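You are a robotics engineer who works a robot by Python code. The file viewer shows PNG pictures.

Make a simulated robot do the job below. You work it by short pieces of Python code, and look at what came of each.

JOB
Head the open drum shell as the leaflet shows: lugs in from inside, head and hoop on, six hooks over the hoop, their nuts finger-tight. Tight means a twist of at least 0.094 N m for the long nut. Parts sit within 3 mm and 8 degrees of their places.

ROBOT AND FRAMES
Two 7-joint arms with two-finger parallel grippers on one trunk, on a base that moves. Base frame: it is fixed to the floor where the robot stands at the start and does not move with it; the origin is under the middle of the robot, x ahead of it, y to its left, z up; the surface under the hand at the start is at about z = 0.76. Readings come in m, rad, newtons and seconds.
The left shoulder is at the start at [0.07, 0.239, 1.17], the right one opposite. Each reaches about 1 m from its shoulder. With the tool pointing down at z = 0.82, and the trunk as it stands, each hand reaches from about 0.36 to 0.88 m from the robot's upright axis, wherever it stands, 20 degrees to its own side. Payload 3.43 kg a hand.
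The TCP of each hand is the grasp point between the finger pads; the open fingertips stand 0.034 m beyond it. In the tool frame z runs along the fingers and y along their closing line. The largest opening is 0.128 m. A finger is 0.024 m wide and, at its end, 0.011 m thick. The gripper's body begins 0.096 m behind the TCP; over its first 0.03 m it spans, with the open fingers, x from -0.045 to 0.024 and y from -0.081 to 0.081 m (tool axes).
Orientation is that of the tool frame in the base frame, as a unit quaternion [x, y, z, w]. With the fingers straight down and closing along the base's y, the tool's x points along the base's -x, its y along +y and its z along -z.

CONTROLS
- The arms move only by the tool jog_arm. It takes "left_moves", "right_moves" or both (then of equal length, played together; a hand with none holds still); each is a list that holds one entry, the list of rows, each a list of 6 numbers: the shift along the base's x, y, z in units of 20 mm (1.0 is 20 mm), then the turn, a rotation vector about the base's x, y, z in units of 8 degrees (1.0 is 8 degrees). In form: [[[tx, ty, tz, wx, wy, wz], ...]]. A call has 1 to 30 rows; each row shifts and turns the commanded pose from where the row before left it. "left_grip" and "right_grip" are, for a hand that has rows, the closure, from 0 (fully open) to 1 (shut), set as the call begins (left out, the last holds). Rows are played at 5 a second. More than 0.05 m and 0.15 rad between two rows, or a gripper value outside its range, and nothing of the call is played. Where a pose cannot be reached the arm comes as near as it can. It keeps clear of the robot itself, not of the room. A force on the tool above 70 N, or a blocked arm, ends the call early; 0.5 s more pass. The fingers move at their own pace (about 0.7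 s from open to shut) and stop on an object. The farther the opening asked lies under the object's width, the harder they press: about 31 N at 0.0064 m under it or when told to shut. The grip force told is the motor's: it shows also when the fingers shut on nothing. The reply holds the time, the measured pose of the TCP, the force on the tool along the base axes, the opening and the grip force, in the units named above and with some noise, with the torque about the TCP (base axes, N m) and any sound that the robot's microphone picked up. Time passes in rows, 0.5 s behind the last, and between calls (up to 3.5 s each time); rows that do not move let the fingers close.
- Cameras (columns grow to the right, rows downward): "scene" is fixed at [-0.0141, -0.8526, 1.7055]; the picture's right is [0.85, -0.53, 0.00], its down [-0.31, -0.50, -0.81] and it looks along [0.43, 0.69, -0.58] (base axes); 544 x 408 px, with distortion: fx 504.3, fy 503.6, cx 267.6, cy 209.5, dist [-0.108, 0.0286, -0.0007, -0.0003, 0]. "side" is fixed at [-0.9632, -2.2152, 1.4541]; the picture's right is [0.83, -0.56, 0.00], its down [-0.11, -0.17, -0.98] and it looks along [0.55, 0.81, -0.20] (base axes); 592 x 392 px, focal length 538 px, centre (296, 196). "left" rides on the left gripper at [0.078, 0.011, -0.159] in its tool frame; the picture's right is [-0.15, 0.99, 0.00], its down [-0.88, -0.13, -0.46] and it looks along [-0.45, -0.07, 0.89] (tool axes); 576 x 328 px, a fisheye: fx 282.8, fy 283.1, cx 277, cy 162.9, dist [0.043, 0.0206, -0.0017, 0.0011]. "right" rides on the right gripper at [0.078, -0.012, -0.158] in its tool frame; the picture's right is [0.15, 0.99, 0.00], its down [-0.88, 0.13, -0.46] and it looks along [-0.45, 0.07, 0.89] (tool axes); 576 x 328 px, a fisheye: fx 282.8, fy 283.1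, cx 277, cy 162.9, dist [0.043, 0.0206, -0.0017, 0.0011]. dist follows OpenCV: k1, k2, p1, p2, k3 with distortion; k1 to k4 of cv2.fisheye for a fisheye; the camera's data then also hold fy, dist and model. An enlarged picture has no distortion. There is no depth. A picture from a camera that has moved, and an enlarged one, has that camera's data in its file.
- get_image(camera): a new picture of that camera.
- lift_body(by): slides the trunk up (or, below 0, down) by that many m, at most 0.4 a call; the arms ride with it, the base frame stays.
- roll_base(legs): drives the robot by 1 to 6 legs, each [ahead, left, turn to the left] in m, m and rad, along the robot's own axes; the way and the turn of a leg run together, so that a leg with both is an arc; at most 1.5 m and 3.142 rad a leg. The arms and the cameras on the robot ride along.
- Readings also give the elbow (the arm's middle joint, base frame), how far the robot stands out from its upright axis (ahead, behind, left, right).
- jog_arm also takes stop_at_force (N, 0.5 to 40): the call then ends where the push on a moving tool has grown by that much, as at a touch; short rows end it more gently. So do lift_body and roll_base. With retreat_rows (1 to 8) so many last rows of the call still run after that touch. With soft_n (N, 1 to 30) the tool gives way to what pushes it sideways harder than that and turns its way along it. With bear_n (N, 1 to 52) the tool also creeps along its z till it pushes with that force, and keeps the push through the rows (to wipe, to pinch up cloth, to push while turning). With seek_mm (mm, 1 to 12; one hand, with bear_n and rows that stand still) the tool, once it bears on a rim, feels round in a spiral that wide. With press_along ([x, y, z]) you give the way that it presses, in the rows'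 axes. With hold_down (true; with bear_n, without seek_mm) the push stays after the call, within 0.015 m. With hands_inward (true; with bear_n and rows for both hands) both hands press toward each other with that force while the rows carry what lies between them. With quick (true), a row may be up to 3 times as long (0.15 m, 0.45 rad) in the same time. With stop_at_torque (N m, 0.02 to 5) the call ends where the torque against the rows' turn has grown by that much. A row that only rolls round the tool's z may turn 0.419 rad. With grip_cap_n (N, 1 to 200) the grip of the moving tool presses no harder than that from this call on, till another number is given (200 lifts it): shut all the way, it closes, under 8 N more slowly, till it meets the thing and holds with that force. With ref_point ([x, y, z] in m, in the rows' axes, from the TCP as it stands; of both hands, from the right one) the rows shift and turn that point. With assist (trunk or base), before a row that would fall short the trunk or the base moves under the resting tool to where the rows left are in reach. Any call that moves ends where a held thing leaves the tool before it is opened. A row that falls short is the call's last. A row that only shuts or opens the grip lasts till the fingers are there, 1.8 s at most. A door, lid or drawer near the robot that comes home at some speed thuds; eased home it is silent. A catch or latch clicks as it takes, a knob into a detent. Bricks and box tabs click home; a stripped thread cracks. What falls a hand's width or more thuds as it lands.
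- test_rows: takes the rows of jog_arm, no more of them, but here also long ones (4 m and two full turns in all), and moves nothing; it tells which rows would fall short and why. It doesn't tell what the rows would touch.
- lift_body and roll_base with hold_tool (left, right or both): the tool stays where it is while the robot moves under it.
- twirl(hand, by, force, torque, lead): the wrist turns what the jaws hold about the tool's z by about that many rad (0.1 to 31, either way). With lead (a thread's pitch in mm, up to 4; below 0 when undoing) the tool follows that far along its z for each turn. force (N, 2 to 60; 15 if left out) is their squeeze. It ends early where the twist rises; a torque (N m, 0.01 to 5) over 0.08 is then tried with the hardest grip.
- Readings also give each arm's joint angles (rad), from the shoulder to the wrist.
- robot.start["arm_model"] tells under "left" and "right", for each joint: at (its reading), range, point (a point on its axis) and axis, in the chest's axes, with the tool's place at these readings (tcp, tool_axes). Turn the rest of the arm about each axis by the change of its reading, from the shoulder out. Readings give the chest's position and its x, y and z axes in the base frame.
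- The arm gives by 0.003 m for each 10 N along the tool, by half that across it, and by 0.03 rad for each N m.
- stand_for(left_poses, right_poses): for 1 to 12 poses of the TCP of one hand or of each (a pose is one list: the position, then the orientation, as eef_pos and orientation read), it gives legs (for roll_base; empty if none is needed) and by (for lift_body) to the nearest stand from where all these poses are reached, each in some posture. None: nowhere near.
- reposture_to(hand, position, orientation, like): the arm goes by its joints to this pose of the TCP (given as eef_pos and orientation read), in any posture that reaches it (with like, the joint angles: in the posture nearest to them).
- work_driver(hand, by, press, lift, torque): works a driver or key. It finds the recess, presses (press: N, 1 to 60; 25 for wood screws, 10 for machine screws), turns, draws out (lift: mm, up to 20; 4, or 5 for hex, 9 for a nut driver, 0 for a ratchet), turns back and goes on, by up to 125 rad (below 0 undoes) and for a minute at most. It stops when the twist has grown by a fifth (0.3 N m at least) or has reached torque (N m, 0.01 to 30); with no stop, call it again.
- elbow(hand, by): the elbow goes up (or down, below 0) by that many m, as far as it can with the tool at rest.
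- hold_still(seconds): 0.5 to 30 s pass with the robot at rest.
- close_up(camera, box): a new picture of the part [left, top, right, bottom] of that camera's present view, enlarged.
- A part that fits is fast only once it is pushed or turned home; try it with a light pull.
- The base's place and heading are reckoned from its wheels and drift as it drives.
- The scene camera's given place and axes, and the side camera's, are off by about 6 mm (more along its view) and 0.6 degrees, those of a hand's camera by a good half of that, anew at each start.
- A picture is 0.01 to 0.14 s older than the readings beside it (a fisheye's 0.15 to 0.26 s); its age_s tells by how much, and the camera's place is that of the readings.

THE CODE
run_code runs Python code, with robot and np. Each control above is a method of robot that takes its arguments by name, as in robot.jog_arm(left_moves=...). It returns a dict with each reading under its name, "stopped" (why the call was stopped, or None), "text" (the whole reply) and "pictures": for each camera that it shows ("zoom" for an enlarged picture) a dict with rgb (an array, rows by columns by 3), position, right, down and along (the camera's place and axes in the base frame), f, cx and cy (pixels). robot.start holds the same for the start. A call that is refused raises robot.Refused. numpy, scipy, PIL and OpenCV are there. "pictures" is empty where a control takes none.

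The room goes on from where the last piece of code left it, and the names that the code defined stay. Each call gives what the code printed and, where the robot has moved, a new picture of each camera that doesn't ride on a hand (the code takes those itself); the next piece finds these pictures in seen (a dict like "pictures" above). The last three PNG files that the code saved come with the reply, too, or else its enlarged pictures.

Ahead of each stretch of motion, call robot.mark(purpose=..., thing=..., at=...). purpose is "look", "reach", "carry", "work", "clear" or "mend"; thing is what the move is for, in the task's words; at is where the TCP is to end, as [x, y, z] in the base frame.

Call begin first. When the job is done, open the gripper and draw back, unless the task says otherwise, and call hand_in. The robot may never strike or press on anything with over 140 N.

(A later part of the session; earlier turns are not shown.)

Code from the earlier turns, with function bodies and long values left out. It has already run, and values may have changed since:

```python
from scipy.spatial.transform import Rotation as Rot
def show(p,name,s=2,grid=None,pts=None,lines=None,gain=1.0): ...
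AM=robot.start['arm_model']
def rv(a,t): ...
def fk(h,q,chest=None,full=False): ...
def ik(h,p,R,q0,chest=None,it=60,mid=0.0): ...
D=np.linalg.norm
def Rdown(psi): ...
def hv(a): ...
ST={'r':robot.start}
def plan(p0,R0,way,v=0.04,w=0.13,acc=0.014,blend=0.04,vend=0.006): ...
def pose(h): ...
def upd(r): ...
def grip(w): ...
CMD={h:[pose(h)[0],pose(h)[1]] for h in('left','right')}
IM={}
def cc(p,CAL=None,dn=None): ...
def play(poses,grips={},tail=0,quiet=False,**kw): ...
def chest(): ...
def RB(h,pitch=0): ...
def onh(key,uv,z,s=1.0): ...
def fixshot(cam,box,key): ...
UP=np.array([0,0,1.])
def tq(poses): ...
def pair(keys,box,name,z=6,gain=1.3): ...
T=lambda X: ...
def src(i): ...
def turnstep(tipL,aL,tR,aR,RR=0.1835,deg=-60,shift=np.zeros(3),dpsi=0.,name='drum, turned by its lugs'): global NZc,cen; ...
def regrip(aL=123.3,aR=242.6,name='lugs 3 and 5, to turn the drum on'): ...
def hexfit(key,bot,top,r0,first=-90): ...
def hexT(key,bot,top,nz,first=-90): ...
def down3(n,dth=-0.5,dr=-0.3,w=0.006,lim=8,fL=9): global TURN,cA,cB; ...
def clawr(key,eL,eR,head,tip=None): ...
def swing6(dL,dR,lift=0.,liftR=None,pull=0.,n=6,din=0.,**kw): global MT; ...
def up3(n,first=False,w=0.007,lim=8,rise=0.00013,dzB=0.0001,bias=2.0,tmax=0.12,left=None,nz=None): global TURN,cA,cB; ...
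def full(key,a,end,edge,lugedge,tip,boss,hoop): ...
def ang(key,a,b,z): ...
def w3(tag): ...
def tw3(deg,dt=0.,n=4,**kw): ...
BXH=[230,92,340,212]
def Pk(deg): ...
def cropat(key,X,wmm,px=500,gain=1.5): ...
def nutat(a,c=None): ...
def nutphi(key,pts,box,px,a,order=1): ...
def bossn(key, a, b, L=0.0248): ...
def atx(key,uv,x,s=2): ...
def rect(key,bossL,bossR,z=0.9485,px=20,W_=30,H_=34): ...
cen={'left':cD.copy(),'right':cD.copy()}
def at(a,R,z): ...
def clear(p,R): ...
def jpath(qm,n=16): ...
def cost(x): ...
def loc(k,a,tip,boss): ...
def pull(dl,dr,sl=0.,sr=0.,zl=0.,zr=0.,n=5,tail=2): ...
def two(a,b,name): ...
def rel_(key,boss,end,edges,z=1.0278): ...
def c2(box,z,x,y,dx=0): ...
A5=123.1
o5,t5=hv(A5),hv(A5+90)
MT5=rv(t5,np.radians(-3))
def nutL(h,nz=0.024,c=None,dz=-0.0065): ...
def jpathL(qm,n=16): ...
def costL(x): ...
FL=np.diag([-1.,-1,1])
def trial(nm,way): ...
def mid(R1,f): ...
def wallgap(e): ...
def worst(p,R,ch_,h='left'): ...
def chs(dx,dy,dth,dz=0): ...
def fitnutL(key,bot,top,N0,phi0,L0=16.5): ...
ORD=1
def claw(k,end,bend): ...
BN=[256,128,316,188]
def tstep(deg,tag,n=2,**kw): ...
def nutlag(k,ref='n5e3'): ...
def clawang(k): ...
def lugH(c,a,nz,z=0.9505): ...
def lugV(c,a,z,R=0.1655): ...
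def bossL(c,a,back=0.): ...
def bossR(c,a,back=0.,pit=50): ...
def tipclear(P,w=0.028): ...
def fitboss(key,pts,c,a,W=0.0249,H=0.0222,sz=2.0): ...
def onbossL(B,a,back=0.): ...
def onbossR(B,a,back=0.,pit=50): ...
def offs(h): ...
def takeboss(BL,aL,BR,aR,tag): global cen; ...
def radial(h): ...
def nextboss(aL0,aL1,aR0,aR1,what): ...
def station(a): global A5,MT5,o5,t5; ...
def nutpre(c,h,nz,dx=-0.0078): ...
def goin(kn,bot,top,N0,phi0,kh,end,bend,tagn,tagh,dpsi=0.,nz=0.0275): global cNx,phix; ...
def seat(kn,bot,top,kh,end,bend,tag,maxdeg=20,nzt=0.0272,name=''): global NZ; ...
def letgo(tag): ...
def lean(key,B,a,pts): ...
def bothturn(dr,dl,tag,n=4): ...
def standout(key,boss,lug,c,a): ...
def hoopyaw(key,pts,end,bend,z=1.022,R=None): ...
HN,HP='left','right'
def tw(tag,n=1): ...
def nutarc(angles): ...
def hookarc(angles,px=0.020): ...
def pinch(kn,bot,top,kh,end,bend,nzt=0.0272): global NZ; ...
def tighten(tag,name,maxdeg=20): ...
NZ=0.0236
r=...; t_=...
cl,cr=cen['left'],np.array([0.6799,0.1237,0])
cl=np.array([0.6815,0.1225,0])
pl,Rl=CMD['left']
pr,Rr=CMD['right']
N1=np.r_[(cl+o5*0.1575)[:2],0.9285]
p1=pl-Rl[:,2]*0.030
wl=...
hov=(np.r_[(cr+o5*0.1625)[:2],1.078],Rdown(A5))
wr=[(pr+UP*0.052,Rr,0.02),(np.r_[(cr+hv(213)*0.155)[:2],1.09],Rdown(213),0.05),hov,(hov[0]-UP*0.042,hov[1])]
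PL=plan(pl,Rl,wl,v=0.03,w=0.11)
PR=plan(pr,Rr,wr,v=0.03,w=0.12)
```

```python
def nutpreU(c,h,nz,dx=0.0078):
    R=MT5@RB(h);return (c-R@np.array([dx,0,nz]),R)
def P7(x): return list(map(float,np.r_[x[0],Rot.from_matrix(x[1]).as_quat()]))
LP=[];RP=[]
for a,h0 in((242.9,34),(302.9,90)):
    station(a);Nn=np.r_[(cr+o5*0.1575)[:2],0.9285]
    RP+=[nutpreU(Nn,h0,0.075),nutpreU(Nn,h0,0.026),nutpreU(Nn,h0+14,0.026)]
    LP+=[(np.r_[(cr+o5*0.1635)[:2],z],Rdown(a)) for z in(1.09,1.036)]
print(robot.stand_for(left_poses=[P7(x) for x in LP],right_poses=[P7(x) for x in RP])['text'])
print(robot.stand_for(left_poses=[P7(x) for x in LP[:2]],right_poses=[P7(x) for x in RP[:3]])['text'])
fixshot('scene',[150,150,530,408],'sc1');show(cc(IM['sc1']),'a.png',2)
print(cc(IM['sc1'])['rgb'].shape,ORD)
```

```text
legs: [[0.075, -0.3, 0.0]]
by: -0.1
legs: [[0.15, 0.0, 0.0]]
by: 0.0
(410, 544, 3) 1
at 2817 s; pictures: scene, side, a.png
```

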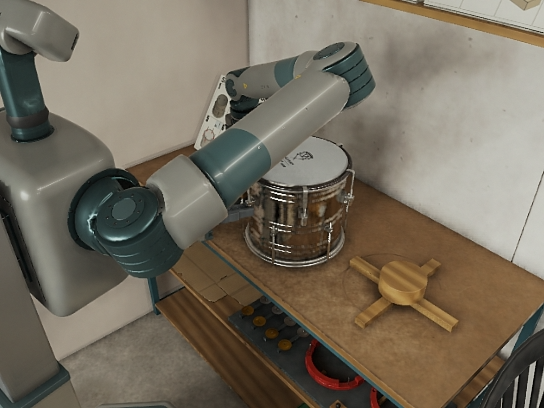

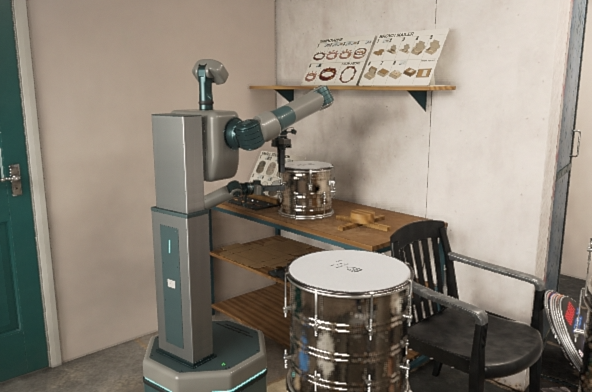

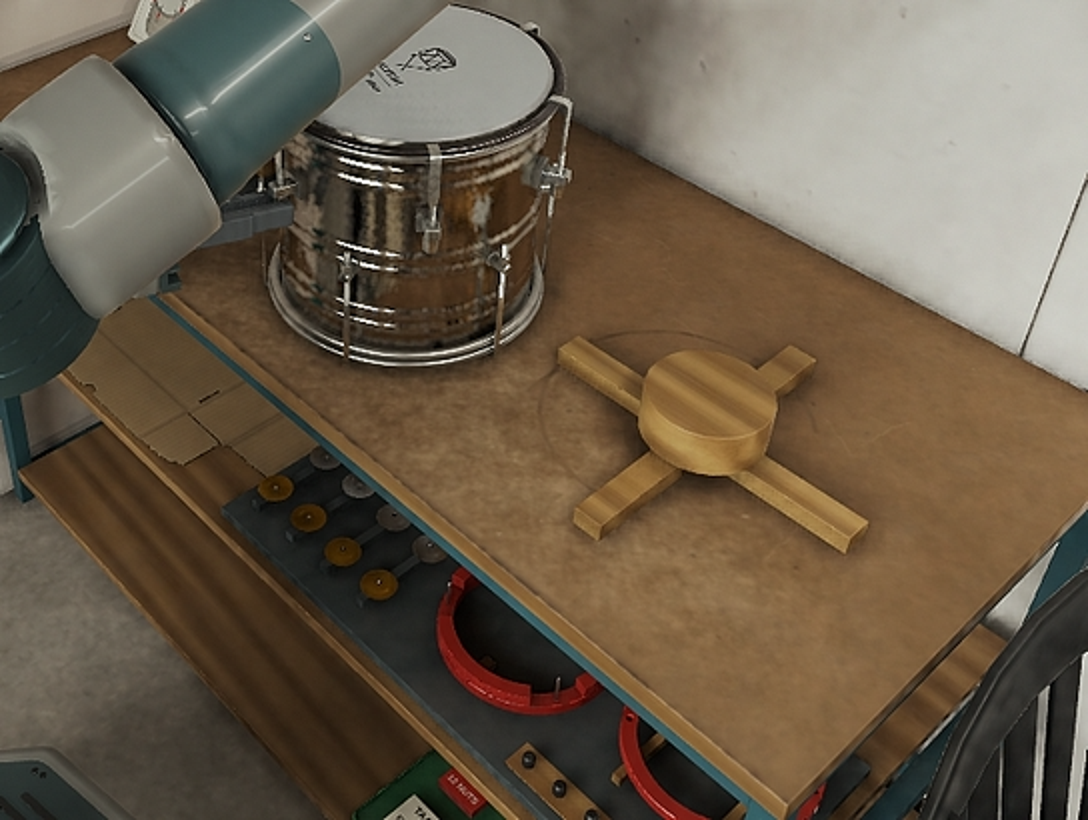

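```python
for nm,uv,z in(('edge',(170,290),0.76),('edge',(785,805),0.76),('cross top',(711,394),0.815),('cross arm',(577,345),0.78),('cross arm',(594,518),0.78),('cross arm',(852,526),0.78),('cross arm',(800,353),0.78),('low shelf',(20,470),0.25)):
    print(nm,onh('sc1',uv,z,2).round(3))
def chestat(x,y,th,z): return (np.array([x,y,z]),rv(UP,th))
rg=np.array(AM['left']['range'])
def best(h,poses,ch_,seeds):
    out=None
    for q0 in seeds:
        q=q0;ms=[];ok=True;qs=[]
        for p,R in poses:
            q,e=ik(h,p,R,q,ch_,it=80,mid=0.05)
            if e>0.002: ok=False;break
            ms.append(np.minimum(q-rg[:,0],rg[:,1]-q).min());qs.append(q)
        if ok and(out is None or min(ms)>out[0]): out=(min(ms),qs)
    return out
seedsL=[np.array(s) for s in([1.9,0.24,-1.99,1.78,-1.25,1.2,1.0],[1.9,0.24,-1.99,1.78,-1.25,1.2,-1.0],[1.0,1.0,-1.2,1.2,-1.5,1.4,0],[0.42,1.88,-0.34,1.95,1.87,-1.55,0.26])]
seedsR=[np.array(s) for s in([0,0.25,-0.68,2.18,-0.42,-0.58,-2.6],[0,0.25,-0.68,2.18,-0.42,-0.58,2.6],[0,0.25,-0.68,2.18,2.7,0.58,0.5],[0,0.25,-0.68,2.18,-2.7,0.58,0.5],[1.6,0.95,-1.92,2.17,-2.22,0.7,0.73])]
for b in((-0.009,-0.047,0.317,1.245),(0.05,0.0,0.0,1.245),(0.08,0.05,-0.1,1.245),(0.1,-0.05,0.0,1.245),(0.1,-0.1,0.1,1.245),(0.1,-0.02,-0.2,1.245),(0.02,0.227,0,1.2),(0.156,-0.31,0.317,1.145)):
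    ch_=chestat(*b);L_=best('left',LP,ch_,seedsL);R_=best('right',RP,ch_,seedsR)
    print(b)
    for h,o in(('left',L_),('right',R_)):
        if o is None: print('  ',h,None);continue
        print('  ',h,'margin %.2f'%o[0],o[1][1].round(2),o[1][-1].round(2),'elbow',fk(h,o[1][1],ch_,True)[2][3].round(2),fk(h,o[1][-1],ch_,True)[2][3].round(2))
```

```text
edge [0.457 0.244 0.76 ]
edge [ 0.57  -0.534  0.76 ]
cross top [ 0.787 -0.225  0.815]
cross arm [ 0.755 -0.077  0.78 ]
cross arm [ 0.619 -0.262  0.78 ]
cross arm [ 0.803 -0.387  0.78 ]
cross arm [ 0.936 -0.204  0.78 ]
low shelf [0.345 0.58  0.25 ]
(-0.009, -0.047, 0.317, 1.245)
   left None
   right margin 0.23 [-0.17 -0.05  0.02  2.19  0.57 -0.58  2.57] [ 0.98  0.35 -0.3   0.33  1.93 -1.72  1.29] elbow [ 0.08 -0.25  0.82] [ 0.51 -0.27  1.05]
(0.05, 0.0, 0.0, 1.245)
   left None
   right None
(0.08, 0.05, -0.1, 1.245)
   left margin 0.03 [ 2.04  0.15 -2.11  1.81 -1.16  1.05  2.61] [ 2.06 -0.06 -2.51  1.22 -0.62  1.02  2.97] elbow [0.56 0.28 1.43] [0.55 0.2  1.42]
   right None
(0.1, -0.05, 0.0, 1.245)
   left margin 0.03 [ 2.05  0.27 -2.1   1.96 -1.24  1.06  2.57] [ 2.08  0.06 -2.44  1.38 -0.76  1.    2.97] elbow [0.55 0.27 1.43] [0.55 0.19 1.43]
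   right margin 0.19 [-0.27 -0.06 -0.37  2.22  0.47 -0.56  2.55] [ 0.84  0.15 -0.57  0.79  2.03 -1.54  1.5 ] elbow [ 0.08 -0.26  0.82] [ 0.5  -0.34  0.98]
(0.1, -0.1, 0.1, 1.245)
   left margin 0.03 [ 2.03  0.28 -2.08  1.94 -1.25  1.09  2.47] [ 1.99  0.1  -2.26  1.33 -0.95  1.12  2.97] elbow [0.52 0.27 1.42] [0.54 0.2  1.4 ]
   right margin 0.20 [-0.31 -0.15 -0.36  2.21  0.34 -0.52  2.56] [ 0.77  0.2  -0.53  0.93  2.01 -1.44  1.57] elbow [ 0.09 -0.27  0.83] [ 0.51 -0.37  0.96]
(0.1, -0.02, -0.2, 1.245)
   left None
   right None
(0.02, 0.227, 0, 1.2)
   left None
   right None
(0.156, -0.31, 0.317, 1.145)
   left margin 0.28 [ 2.14  0.56 -1.98  1.99 -1.15  1.32  2.05] [ 2.05  0.29 -2.07  1.36 -1.03  1.36  2.72] elbow [0.39 0.23 1.34] [0.47 0.14 1.33]
   right margin 0.25 [ 0.18 -0.07 -1.06  2.16 -0.88 -1.13 -2.47] [ 1.29  0.48 -1.68  1.4   0.14  0.57 -2.03] elbow [ 0.36 -0.43  0.73] [ 0.71 -0.56  1.03]
at 2817 s; pictures: none, as the robot has not moved
```

```python
station(182.9)
letgo('n6z');show(cc(IM['n6z']),'a.png',2,gain=1.6)
pl,Rl=CMD['left'];pr,Rr=CMD['right']
station(242.9);N1=np.r_[(cr+o5*0.1575)[:2],0.9285]
hov=(np.r_[(cr+o5*0.1625)[:2],1.080],Rdown(A5-180))
wr=[(pr+UP*0.05+hv(183)*0.004,Rr,0.02),(np.r_[(cr+hv(212)*0.235)[:2],1.07],RB(18,62),0.05),(np.r_[(cr+hv(228)*0.255)[:2],0.965],RB(32,14),0.04),nutpreU(N1,34,0.080)+(0.012,),nutpreU(N1,34,0.060)]
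wl=[(pl-Rl[:,2]*0.035+np.array([0,0.015,0.01]),Rl,0.02),(np.r_[(cr+hv(170)*0.26)[:2],1.05],RB(0,40)@FL,0.06),(np.r_[(cr+hv(195)*0.18)[:2],1.115],RB(25,80)@FL,0.06),(hov[0]+UP*0.018,hov[1],0.015),hov]
PR=[(pr,Rr)]*2+plan(pr,Rr,wr,v=0.035,w=0.12);PL=plan(pl,Rl,wl,v=0.03,w=0.11);PL=[(pl,Rl)]*2+PL
cR=cr;t=tq({'left':PL,'right':PR});print(len(PL),len(PR),t,'\nL',[round(float(tipclear([x],0.028)),3) for x in PL],'\nR',[round(float(tipclear([x])),3) for x in PR])
q0l=np.array(ST['r']['left_joint angles']);print([round(float(worst(*x,chest())[0]),3) for x in PL[::3]])
```

```text
None [ 1.  -0.9  0.1]
25 20 left hand would fall short: row 6, 7, 8, 9, 10, 11, 12, 16, 18, 19, 20, 21, 22, 23, 24, 25 (row 6: joint 4 at its end (1 is at the shoulder); short by 0.009 m and 0.052 rad; the last pose is in reach with the trunk moved by -0.3 m; with assist the robot looks for a place from which the rows are in reach)
right hand would fall short: row 10, 11, 12, 13, 14, 15, 16, 17, 18 (row 10: joint 4 at its end (1 is at the shoulder); short by 0.005 m and 0.035 rad; another posture of the arm reaches the last pose; with assist the robot looks for a place from which the rows are in reach) 
L [0.017, 0.017, 0.03, 0.052, 0.057, 0.057, 0.058, 0.059, 0.058, 0.055, 0.049, 0.043, 0.038, 0.037, 0.04, 0.044, 0.047, 0.047, 0.045, 0.042, 0.04, 0.037, 0.035, 0.026, 0.015] 
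R [0.0, 0.0, 0.0, 0.012, 0.019, 0.018, 0.022, 0.031, 0.038, 0.042, 0.042, 0.042, 0.043, 0.045, 0.048, 0.051, 0.046, 0.035, 0.021, 0.011]
[0.23, 0.206, 0.213, 0.234, 0.235, 0.244, 0.24, 0.24, 0.244]
at 2820 s; pictures: scene, side, a.png
```

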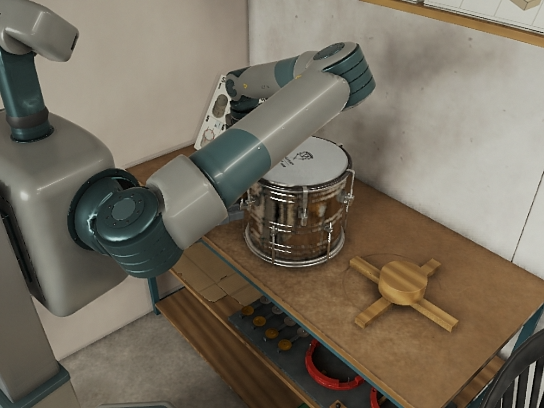

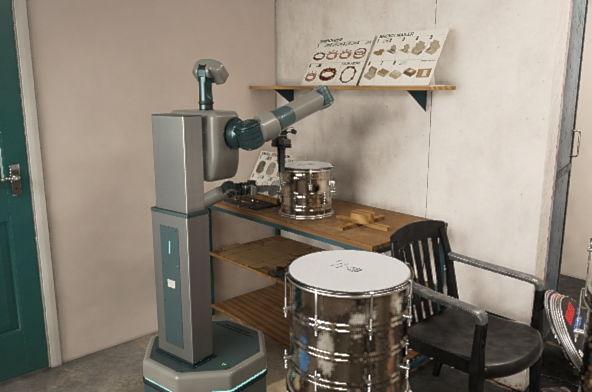

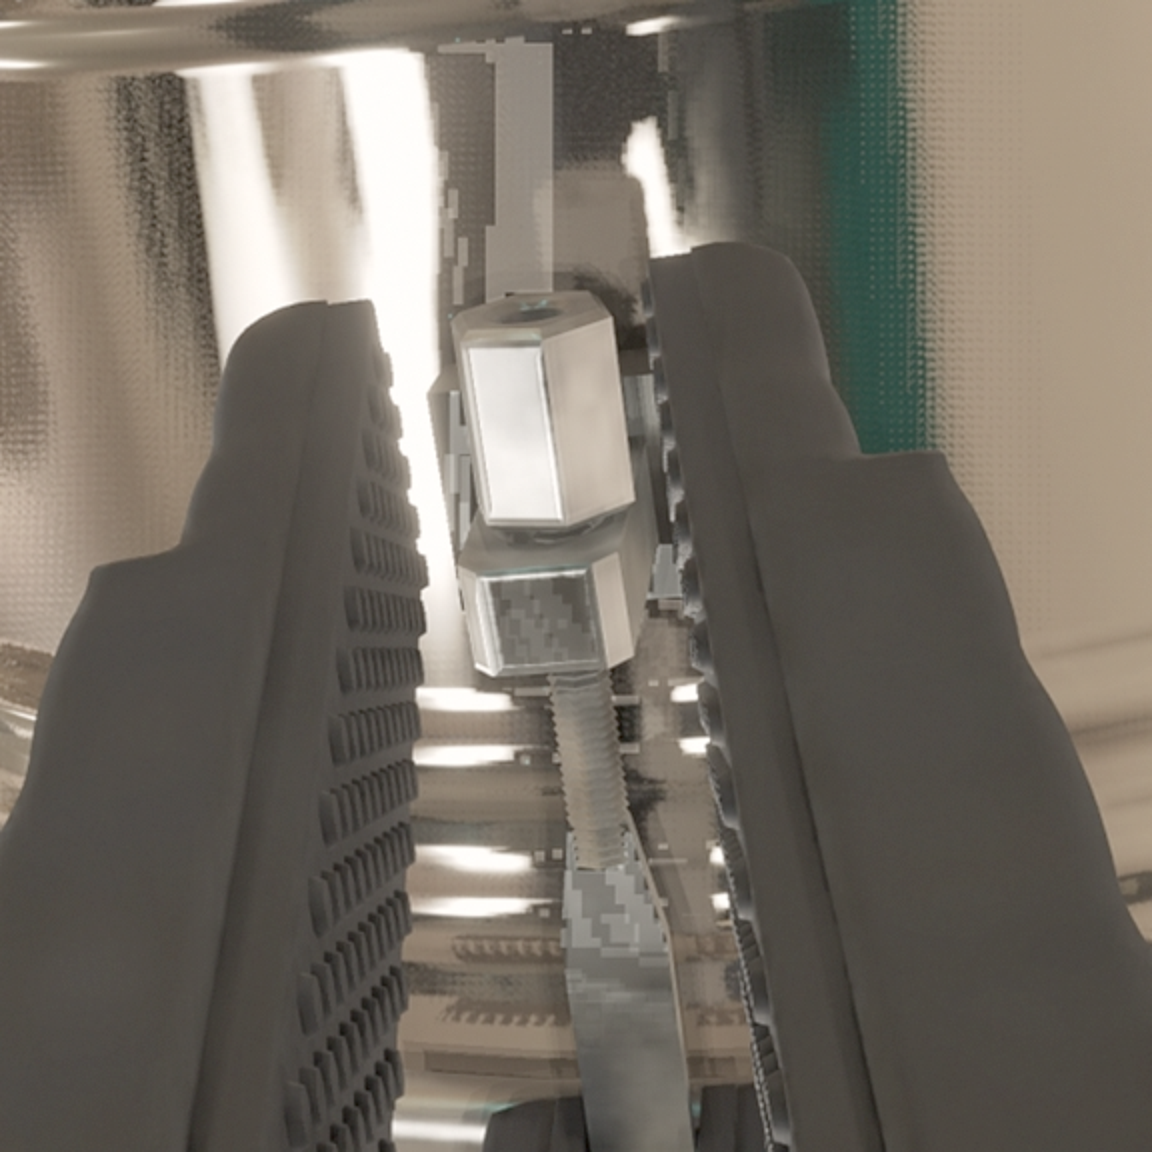

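```python
fitnutL('n6z',[(461,338),(541,341),(614,318)],[(485,521),(564,523),(635,503)],cNx,171)
pl,Rl=CMD['left'];pr,Rr=CMD['right'];station(242.9)
def at(a,R_,z): return np.r_[(cr+hv(a)*R_)[:2],z]
WR={}
WR['34']=[(pr+UP*0.05+hv(183)*0.004,Rr,0.02),(at(240,0.19,1.09),RB(55,72),0.06),(at(255,0.245,1.0),RB(70,28),0.05),(at(240,0.245,0.93),RB(52,2),0.04),nutpreU(N1,34,0.080)+(0.012,),nutpreU(N1,34,0.060),nutpreU(N1,34,0.028),nutpreU(N1,45,0.028)]
WR['94']=[(pr+UP*0.05+hv(183)*0.004,Rr,0.02),(at(240,0.19,1.09),RB(60,72),0.06),(at(255,0.245,1.0),RB(86,28),0.05),nutpreU(N1,94,0.085)+(0.015,),nutpreU(N1,94,0.060),nutpreU(N1,94,0.028),nutpreU(N1,104,0.028)]
for k in WR:
    PR=plan(pr,Rr,WR[k],v=0.04,w=0.14);print(k,len(PR),tq({'right':PR}))
PR=[(pr,Rr)]*2+plan(pr,Rr,WR['94'][:5],v=0.04,w=0.14)
WL={}
WL['a']=[(pl-Rl[:,2]*0.02+UP*0.005,Rl,0.015),(at(195,0.235,1.0),RB(18,15)@FL,0.05),(at(205,0.20,1.10),RB(35,55)@FL,0.06),(hov[0]+UP*0.018,hov[1],0.015),hov]
WL['b']=[(pl-Rl[:,2]*0.02+UP*0.005,Rl,0.015),(at(160,0.235,1.0),RB(-45,15)@FL,0.05),(at(160,0.17,1.10),RB(-45,55)@FL,0.06),(at(190,0.11,1.11),RB(0,88)@FL,0.06),(hov[0]+UP*0.018,hov[1],0.015),hov]
WL['c']=[(pl-Rl[:,2]*0.02+UP*0.005,Rl,0.015),(at(170,0.225,1.04),RB(-35,10)@FL,0.05),(at(170,0.13,1.12),RB(-35,45)@FL,0.06),(at(200,0.10,1.11),RB(0,88)@FL,0.06),(hov[0]+UP*0.018,hov[1],0.015),hov]
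for k in WL:
    PL=plan(pl,Rl,WL[k],v=0.04,w=0.14);PL=[(pl,Rl)]*max(0,min(4,30-len(PL)))+PL;print(k,len(PL),tq({'left':PL[:30],'right':PR}))
```

```text
n6z d [-1.8  1.6  0. ] corner az 170.6 tilt -0.2 roll -1.0 len 16.3 cost 16.3 tool [-6.9  0.6 54.8] hand heading -7.5
34 25 every row is in reach
94 24 every row is in reach
a 22 left hand would fall short: row 11, 12, 13, 14, 15, 16, 17, 18, 19, 20, 21 (row 11: the arm would meet the robot's body; short by 0.01 m and 0.07 rad; the last pose is in reach with the trunk moved by -0.3 m; with assist the robot looks for a place from which the rows are in reach)
b 30 every row is in reach
c 30 every row is in reach
at 2820 s; pictures: scene, side
```

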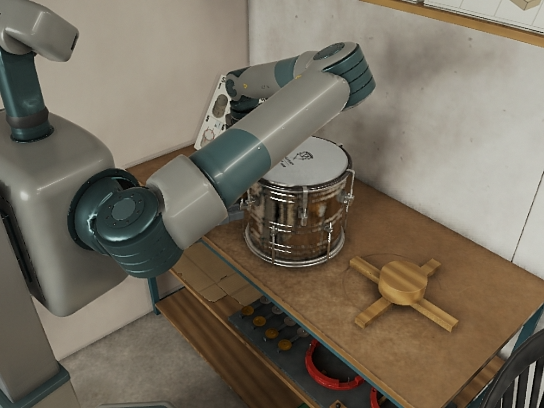

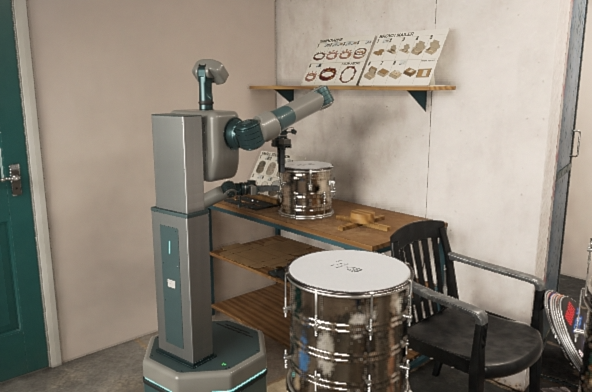

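```python
def bodyclear(p,R):
    pts=[p+R@np.array(v) for v in [(x,y,-0.096) for x in(-0.045,0.024) for y in(-0.081,0,0.081)]+[(0.11,y,-0.14) for y in(-0.04,0.04)]]
    return min(np.hypot(max(0,np.hypot(*(q-cr)[:2])-0.170),max(0,q[2]-1.032)) for q in pts)
PR=[(pr,Rr)]*2+plan(pr,Rr,WR['34'][:6],v=0.04,w=0.13)
PL=plan(pl,Rl,WL['c'],v=0.04,w=0.14);PL=[(pl,Rl)]*min(3,30-len(PL))+PL
cR=cr;t=tq({'left':PL,'right':PR});print(len(PL),len(PR),t,'\nL',[round(float(tipclear([x],0.024)),3) for x in PL],'\nR',[round(float(tipclear([x],0.024)),3) for x in PR])
wg=min(worst(*x,chest())[0] for x in PL[::2]);bc=min(bodyclear(*x) for x in PL+PR);print(wg,bc)
dd=[min(D((a[0]-a[1][:,2]*s)-(b[0]-b[1][:,2]*u)) for s in(-0.03,0.1,0.2) for u in(-0.03,0.1,0.2)) for a,b in zip(PL,PR+[PR[-1]]*30)];print(np.round(dd,2))
if t.startswith('every') and wg>0.06 and bc>0.03 and tipclear(PL,0.024)>0.010 and tipclear(PR[4:],0.024)>0.010 and min(dd[3:])>0.10:
    robot.mark(purpose='mend',thing='nut of hook 1 (seat it again)',at=list(map(float,nutpreU(N1,34,0.028)[0])))
    r=play({'left':PL,'right':PR},{'left':grip(0.026),'right':grip(0.024)},tail=0);r=upd(robot.hold_still(seconds=0.5));print(r['left_elbow'],r['right_elbow'],r['left_joint angles'],r['right_joint angles'])
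    fixshot('right',BXH,'n1A');fixshot('left',BXH,'h1A')
    show(cc(IM['n1A']),'a.png',2,gain=1.5);show(cc(IM['h1A']),'b.png',2,gain=1.5)
```

```text
29 27 every row is in reach 
L [0.017, 0.017, 0.017, 0.03, 0.033, 0.029, 0.025, 0.019, 0.009, 0.023, 0.037, 0.048, 0.052, 0.05, 0.048, 0.046, 0.045, 0.044, 0.044, 0.043, 0.042, 0.04, 0.039, 0.037, 0.036, 0.035, 0.034, 0.025, 0.015] 
R [0.0, 0.0, 0.0, 0.012, 0.021, 0.021, 0.02, 0.021, 0.022, 0.024, 0.028, 0.027, 0.023, 0.019, 0.021, 0.028, 0.035, 0.042, 0.046, 0.046, 0.046, 0.047, 0.044, 0.038, 0.033, 0.022, 0.012]
0.12310203879072457 0.0990000000000002
[0.09 0.09 0.1  0.12 0.12 0.11 0.11 0.12 0.13 0.14 0.15 0.16 0.18 0.18 0.19 0.19 0.2  0.2  0.2  0.19 0.18 0.18 0.18 0.17 0.16 0.15 0.15 0.14 0.13]
at 2820 s; pictures: scene, side
```

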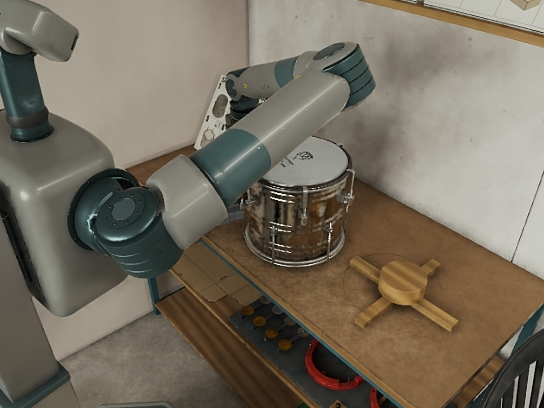

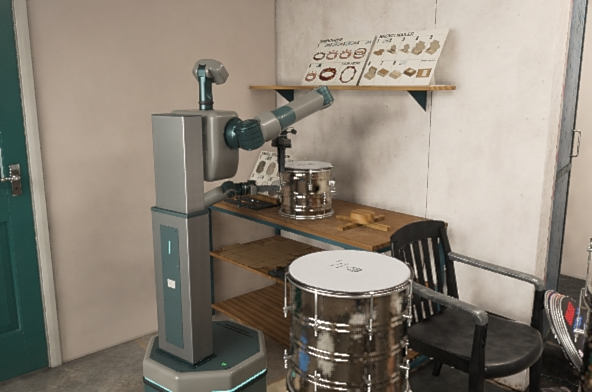

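```python
WL['c']=[(pl-Rl[:,2]*0.024+UP*0.005,Rl,0.015),(at(170,0.24,1.065),RB(-35,10)@FL,0.04),(at(170,0.14,1.13),RB(-35,45)@FL,0.06),(at(200,0.10,1.115),RB(0,88)@FL,0.06),(hov[0]+UP*0.018,hov[1],0.015),hov]
PL=plan(pl,Rl,WL['c'],v=0.042,w=0.14);PL=[(pl,Rl)]*min(3,30-len(PL))+PL
t=tq({'left':PL,'right':PR});print(len(PL),len(PR),t,'\nL',[round(float(tipclear([x],0.024)),3) for x in PL])
wg=min(worst(*x,chest())[0] for x in PL[::2]);bc=min(bodyclear(*x) for x in PL+PR);print(wg,bc)
dd=[min(D((a[0]-a[1][:,2]*s)-(b[0]-b[1][:,2]*u)) for s in(-0.03,0.1,0.2) for u in(-0.03,0.1,0.2)) for a,b in zip(PL,PR+[PR[-1]]*30)];print(np.round(dd,2))
if t.startswith('every') and wg>0.06 and bc>0.03 and tipclear(PL,0.024)>0.012 and tipclear(PR[4:],0.024)>0.010 and min(dd[3:])>0.095:
    robot.mark(purpose='mend',thing='nut of hook 1 (seat it again)',at=list(map(float,nutpreU(N1,34,0.028)[0])))
    r=play({'left':PL,'right':PR},{'left':grip(0.026),'right':grip(0.024)},tail=30-max(len(PL),len(PR)));print(r['left_elbow'],r['right_elbow'],r['left_joint angles'],r['right_joint angles'])
    fixshot('right',BXH,'n1A');fixshot('left',BXH,'h1A')
    show(cc(IM['n1A']),'a.png',2,gain=1.5);show(cc(IM['h1A']),'b.png',2,gain=1.5)
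```

```text
29 27 every row is in reach 
L [0.017, 0.017, 0.017, 0.031, 0.04, 0.038, 0.037, 0.038, 0.034, 0.039, 0.05, 0.059, 0.062, 0.059, 0.056, 0.054, 0.052, 0.05, 0.049, 0.047, 0.045, 0.043, 0.041, 0.039, 0.037, 0.035, 0.034, 0.026, 0.015]
0.11447345112202167 0.0990000000000002
[0.09 0.09 0.1  0.13 0.12 0.11 0.11 0.13 0.14 0.15 0.16 0.17 0.18 0.19 0.19 0.2  0.2  0.21 0.2  0.2  0.19 0.18 0.18 0.17 0.16 0.15 0.15 0.14 0.13]
l t 2828.3 p [ 0.6049 -0.0215  1.0801] psi 63.0 F [0.2, 0.4, 0.0] T [0.01, 0.01, 0.03] w 0.0264 0.1 err [-1.  -0.5  0.1] [-0.  -0.2  0.1] rows 30
r t 2828.3 p [ 0.5571 -0.0539  0.9252] psi -110.3 F [0.4, -0.2, 0.1] T [-0.02, 0.01, -0.01] w 0.0244 0.1 err [-1.2 -3.5  1.7] [-0.5 -0.2 -0.3] rows 30
  >> stops so far: 3
[0.4063, 0.2532, 1.2788] [0.0769, -0.3352, 0.8264] [1.644, -0.119, -1.471, 1.246, 1.606, -1.676, 2.154] [-0.257, 0.145, -0.096, 2.274, -2.829, 0.483, -0.206]
at 2828 s; pictures: scene, side, a.png, b.png
```

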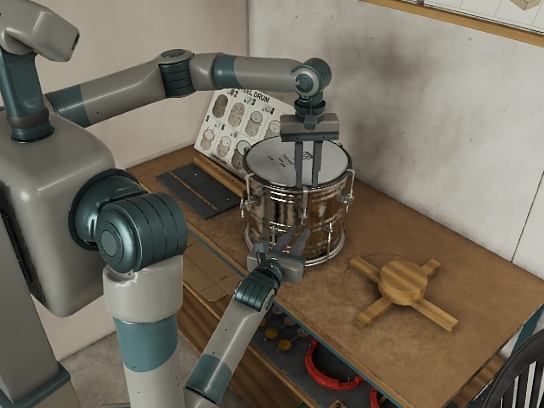

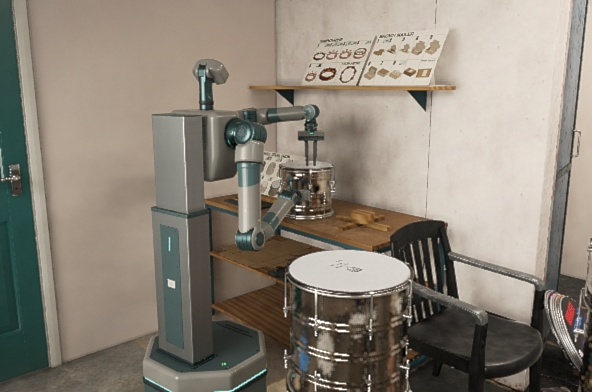

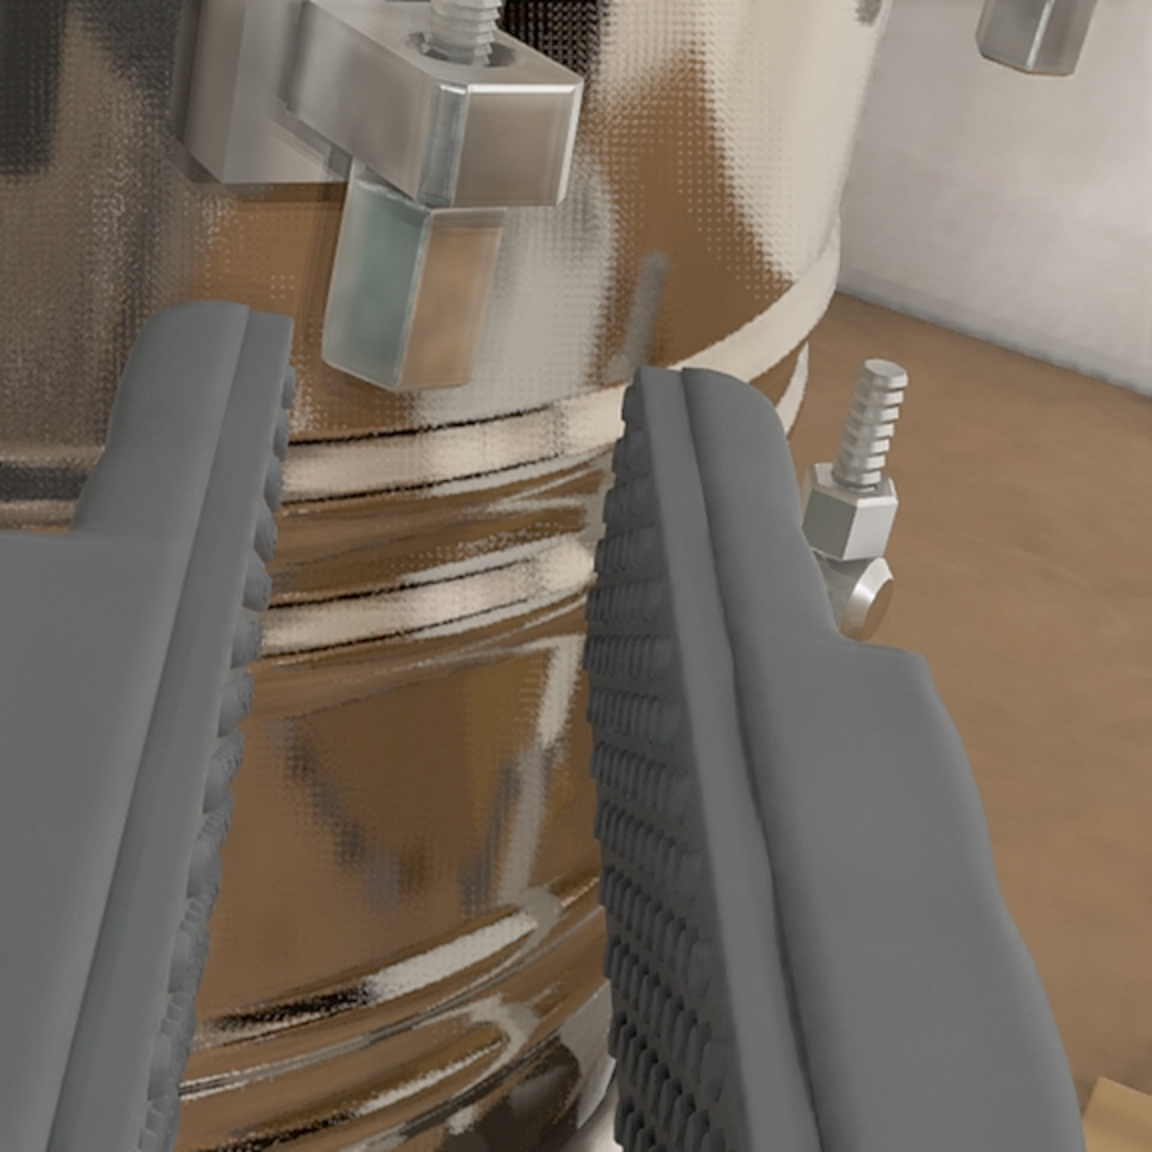

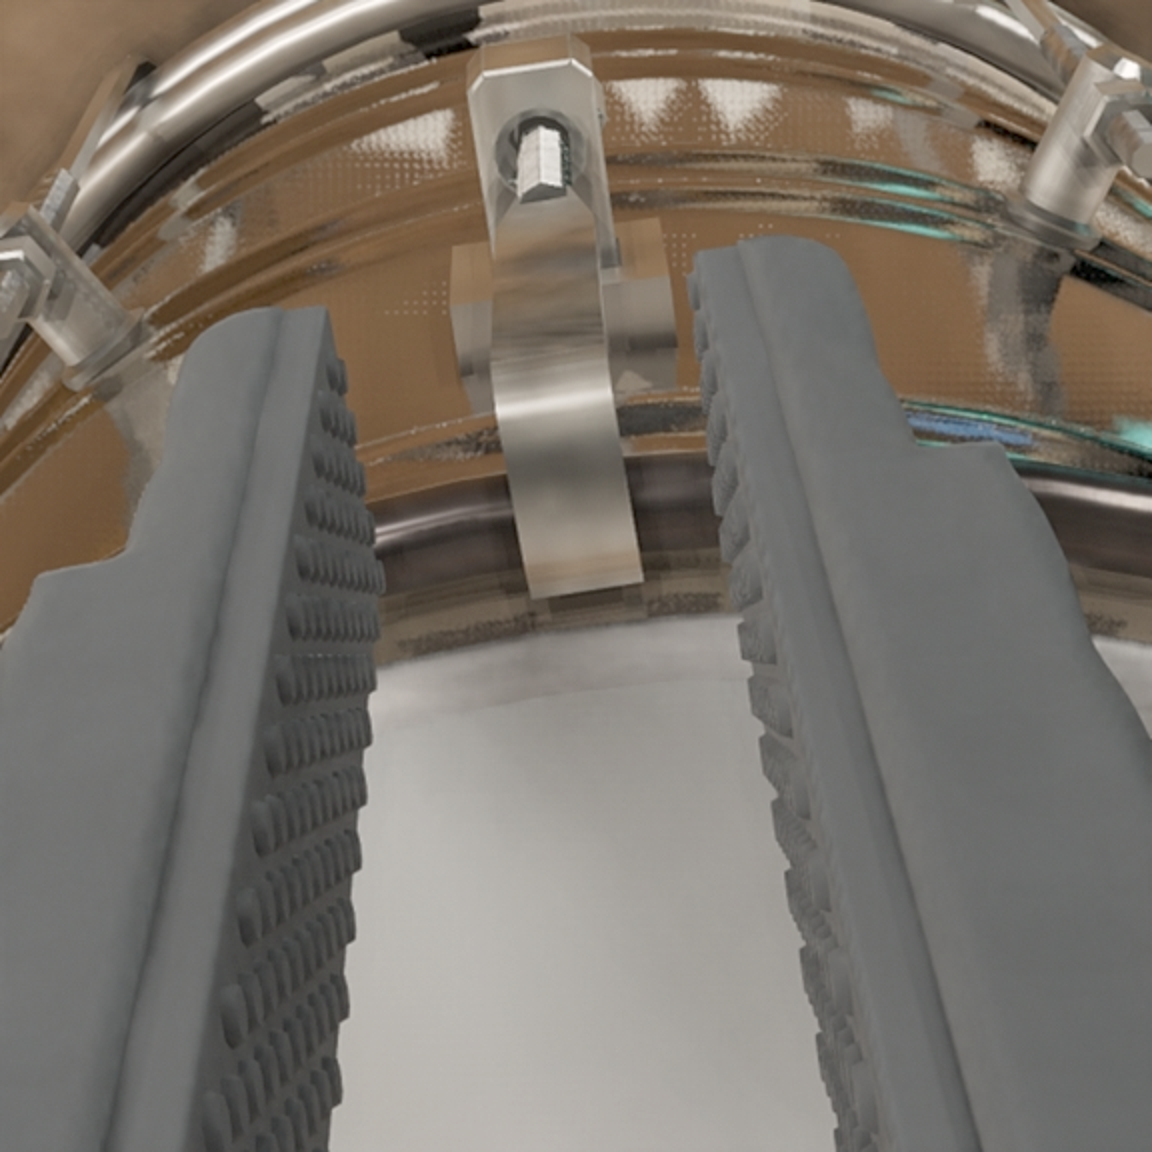

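```python
HN,HP='right','left';ORD=-1
pair(['n1A'],[140,60,280,210],'a.png',z=7,gain=1.4);pair(['h1A'],[210,170,350,320],'b.png',z=7,gain=1.4)
fitnutL('n1A',[(325,357),(398,386),(470,380)],[(354,178),(429,210),(503,209)],N1,214)
Y=claw('h1A',((532,598),(644,581)),((495,414),(614,398)))
print(Y,np.degrees(np.arctan2(*(Y[1]-cr)[[1,0]]))%360,D((Y[0]-cr)[:2]),D((Y[1]-cr)[:2]))
```

```text
n1A d [-0.9  2.1  0.3] corner az 214.3 tilt 2.8 roll -1.4 len 15.7 cost 6.7 tool [ 6.7 -4.  64.1] hand heading 33.7
h1A end w 9.9 tool [-23.2   1.9  51.8] normal 64.2
h1A bend w 10.1 tool [-5.6  1.4 51.1] normal 62.8
   axis -115.2 psi 63.1
[array([ 0.6148, -0.0004,  1.0278]), array([ 0.6073, -0.0164,  1.0285])] 242.61605037623292 0.14016054239271672 0.15777708305673394
at 2828 s; pictures: a.png, b.png
```

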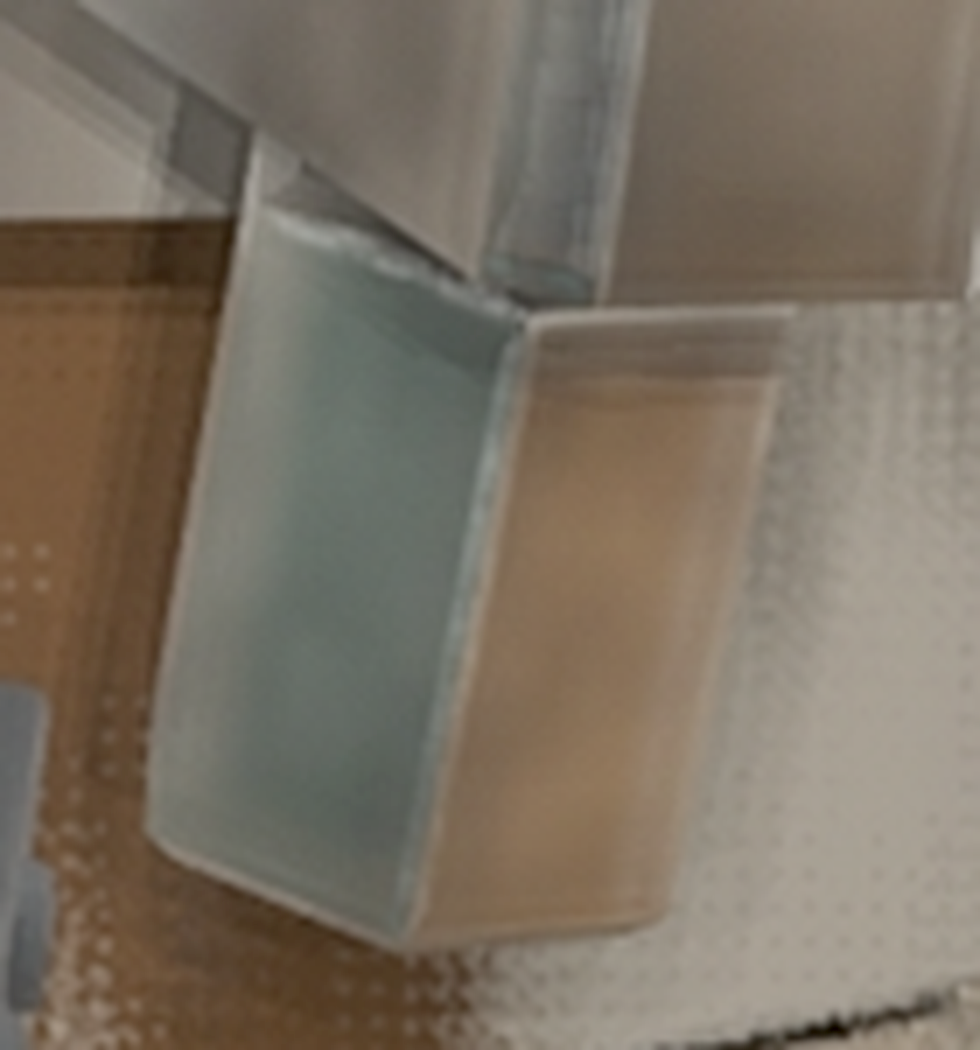

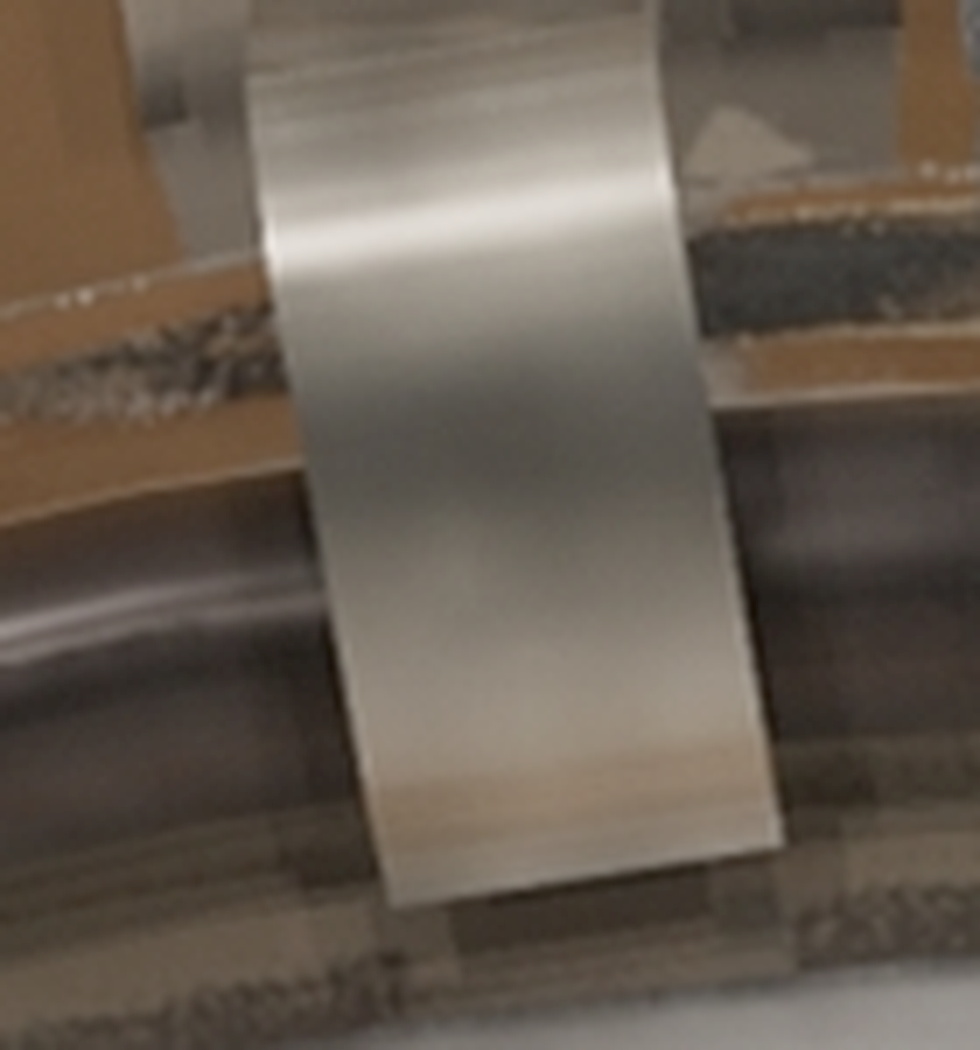

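```python
SX=1
def tw(tag,n=1):
    S_=[ST['r']]
    for i in range(n): S_.append(upd(robot.hold_still(seconds=0.5)))
    Fl=np.mean([s.get(HN+'_mean force',s[HN+'_ft_force']) for s in S_],0);Fr=np.mean([s.get(HP+'_mean force',s[HP+'_ft_force']) for s in S_],0)
    R=pose(HN)[1];Tl=np.mean([s[HN+'_ft_torque'] for s in S_],0)-np.cross(R@[SX*0.006,0,NZ],Fl)
    Tr=np.mean([s[HP+'_ft_torque'] for s in S_],0)-np.cross(-o5*0.019,Fr)
    hd=np.mean([np.degrees(np.arctan2(*Rot.from_quat(s[HN+'_orientation']).as_matrix()[[1,0],2])) for s in S_])
    print(tag,'hd %.1f twist %.3f F o %.1f t %.1f z %.1f w %.4f | pinch Tz %.3f F o %.1f t %.1f z %.1f w %.4f'%(hd,-Tl[2],Fl@o5,Fl@t5,Fl[2],np.mean([s[HN+'_gripper_width'] for s in S_]),Tr[2],Fr@o5,Fr@t5,Fr[2],S_[-1][HP+'_gripper_width']));return -Tl[2]
def nutarc(angles):
    p,R=CMD[HN];v=np.array([SX*0.006,0,NZ]);c=p+R@v;ax=MT5@UP
    return [(c-(rv(ax,np.radians(a))@R)@v,rv(ax,np.radians(a))@R) for a in angles]
def hookarc(angles,px=0.016):
    q,Q=CMD[HP];o=np.array([-px,0,0.01]);g=q+Q@o
    return [(g-(rv(UP,np.radians(a))@Q)@o,rv(UP,np.radians(a))@Q) for a in angles]
def goin2(kn,bot,top,N0,phi0,kh,end,bend,tagn,tagh,nz=0.0305,dpsi=0.):
    global cNx,phix
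    cNx,x=fitnutL(kn,bot,top,N0,phi0);phix=x[3];Y=claw(kh,end,bend)
    ax=np.degrees(np.arctan2(*(Y[1]-Y[0])[[1,0]]));nrm=np.mean([(ang(kh,*end,1.0278)-90),(ang(kh,*bend,1.0285)-90)]);nrm=ax+(nrm-ax+90)%180-90
    ps=(2*ax+nrm)/3+dpsi;print('hook yaw to the station %.1f'%((ps-dpsi-A5+180)%360-180))
    pn,Rn_=CMD[HN];pp,Rp=CMD[HP]
    gl=nutpreU(cNx+offs(HN),phix-180-0.5,nz,0.0072)
    Rn=Rdown(ps-180);mid_=(Y[0]+Y[1])/2;gp=mid_+offs(HP)+hv(ps)*0.0150;gp[2]=1.0362+offs(HP)[2]
    PN=plan(pn,Rn_,[(gl[0]-gl[1][:,2]*0.020,gl[1],0.004),gl],v=0.011);PP=plan(pp,Rp,[(np.r_[gp[:2],pp[2]-0.008],Rn,0.004),(gp,Rn)],v=0.012)
    g2=[(cNx-(rv(MT5@UP,np.radians(a))@gl[1])@np.array([0.0072,0,0.028]),rv(MT5@UP,np.radians(a))@gl[1]) for a in(0,4,8,12)]
    t=tq({HN:PN+g2,HP:PP});print(t)
    if not t.startswith('every'): return
    r=play({HN:PN,HP:PP},{HN:grip(0.0195),HP:grip(0.022)},tail=2,stop_at_force=4)
    print(r['left_joint angles'],r['right_joint angles'])
    fixshot(HN,BXH,tagn);fixshot(HP,BXH,tagh)
    show(cc(IM[tagn]),'a.png',2,gain=1.5);show(cc(IM[tagh]),'b.png',2,gain=1.5)
goin2('n1A',[(323,357),(396,388),(470,381)],[(354,180),(430,211),(504,209)],N1,214,'h1A',((532,598),(644,581)),((495,414),(614,395)),'n1B','h1B')
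```

```text
n1A d [-1.8  1.6  0.6] corner az 214.9 tilt 2.5 roll -1.7 len 15.7 cost 7.1 tool [ 7.  -4.1 63. ] hand heading 33.7
h1A end w 9.9 tool [-23.2   1.9  51.8] normal 64.2
h1A bend w 10.1 tool [-5.4  1.4 51.1] normal 64.3
   axis -115.3 psi 63.1
hook yaw to the station 1.7
every row is in reach
r t 2830.8 p [ 0.5803 -0.0315  0.9214] psi -109.3 F [0.28, 0.09, -0.19] T [0.02, -0.01, 0.01] w 0.0194 0.1 err [-1.9 -2.6 -0.2] [-0.6 -0.3 -0.3] rows 6
l t 2830.8 p [ 0.6061 -0.0204  1.0379] psi 64.4 F [0.03, 0.04, -0.09] T [0.04, -0.02, 0.01] w 0.0223 0.0 err [0.5 1.1 1.8] [ 0.   0.  -0.2] rows 6
  >> stops so far: 3
[1.583, -0.115, -1.504, 1.255, 1.56, -1.634, 2.18] [-0.188, 0.072, -0.08, 2.208, -2.749, 0.513, -0.335]
at 2831 s; pictures: scene, side, a.png, b.png
```

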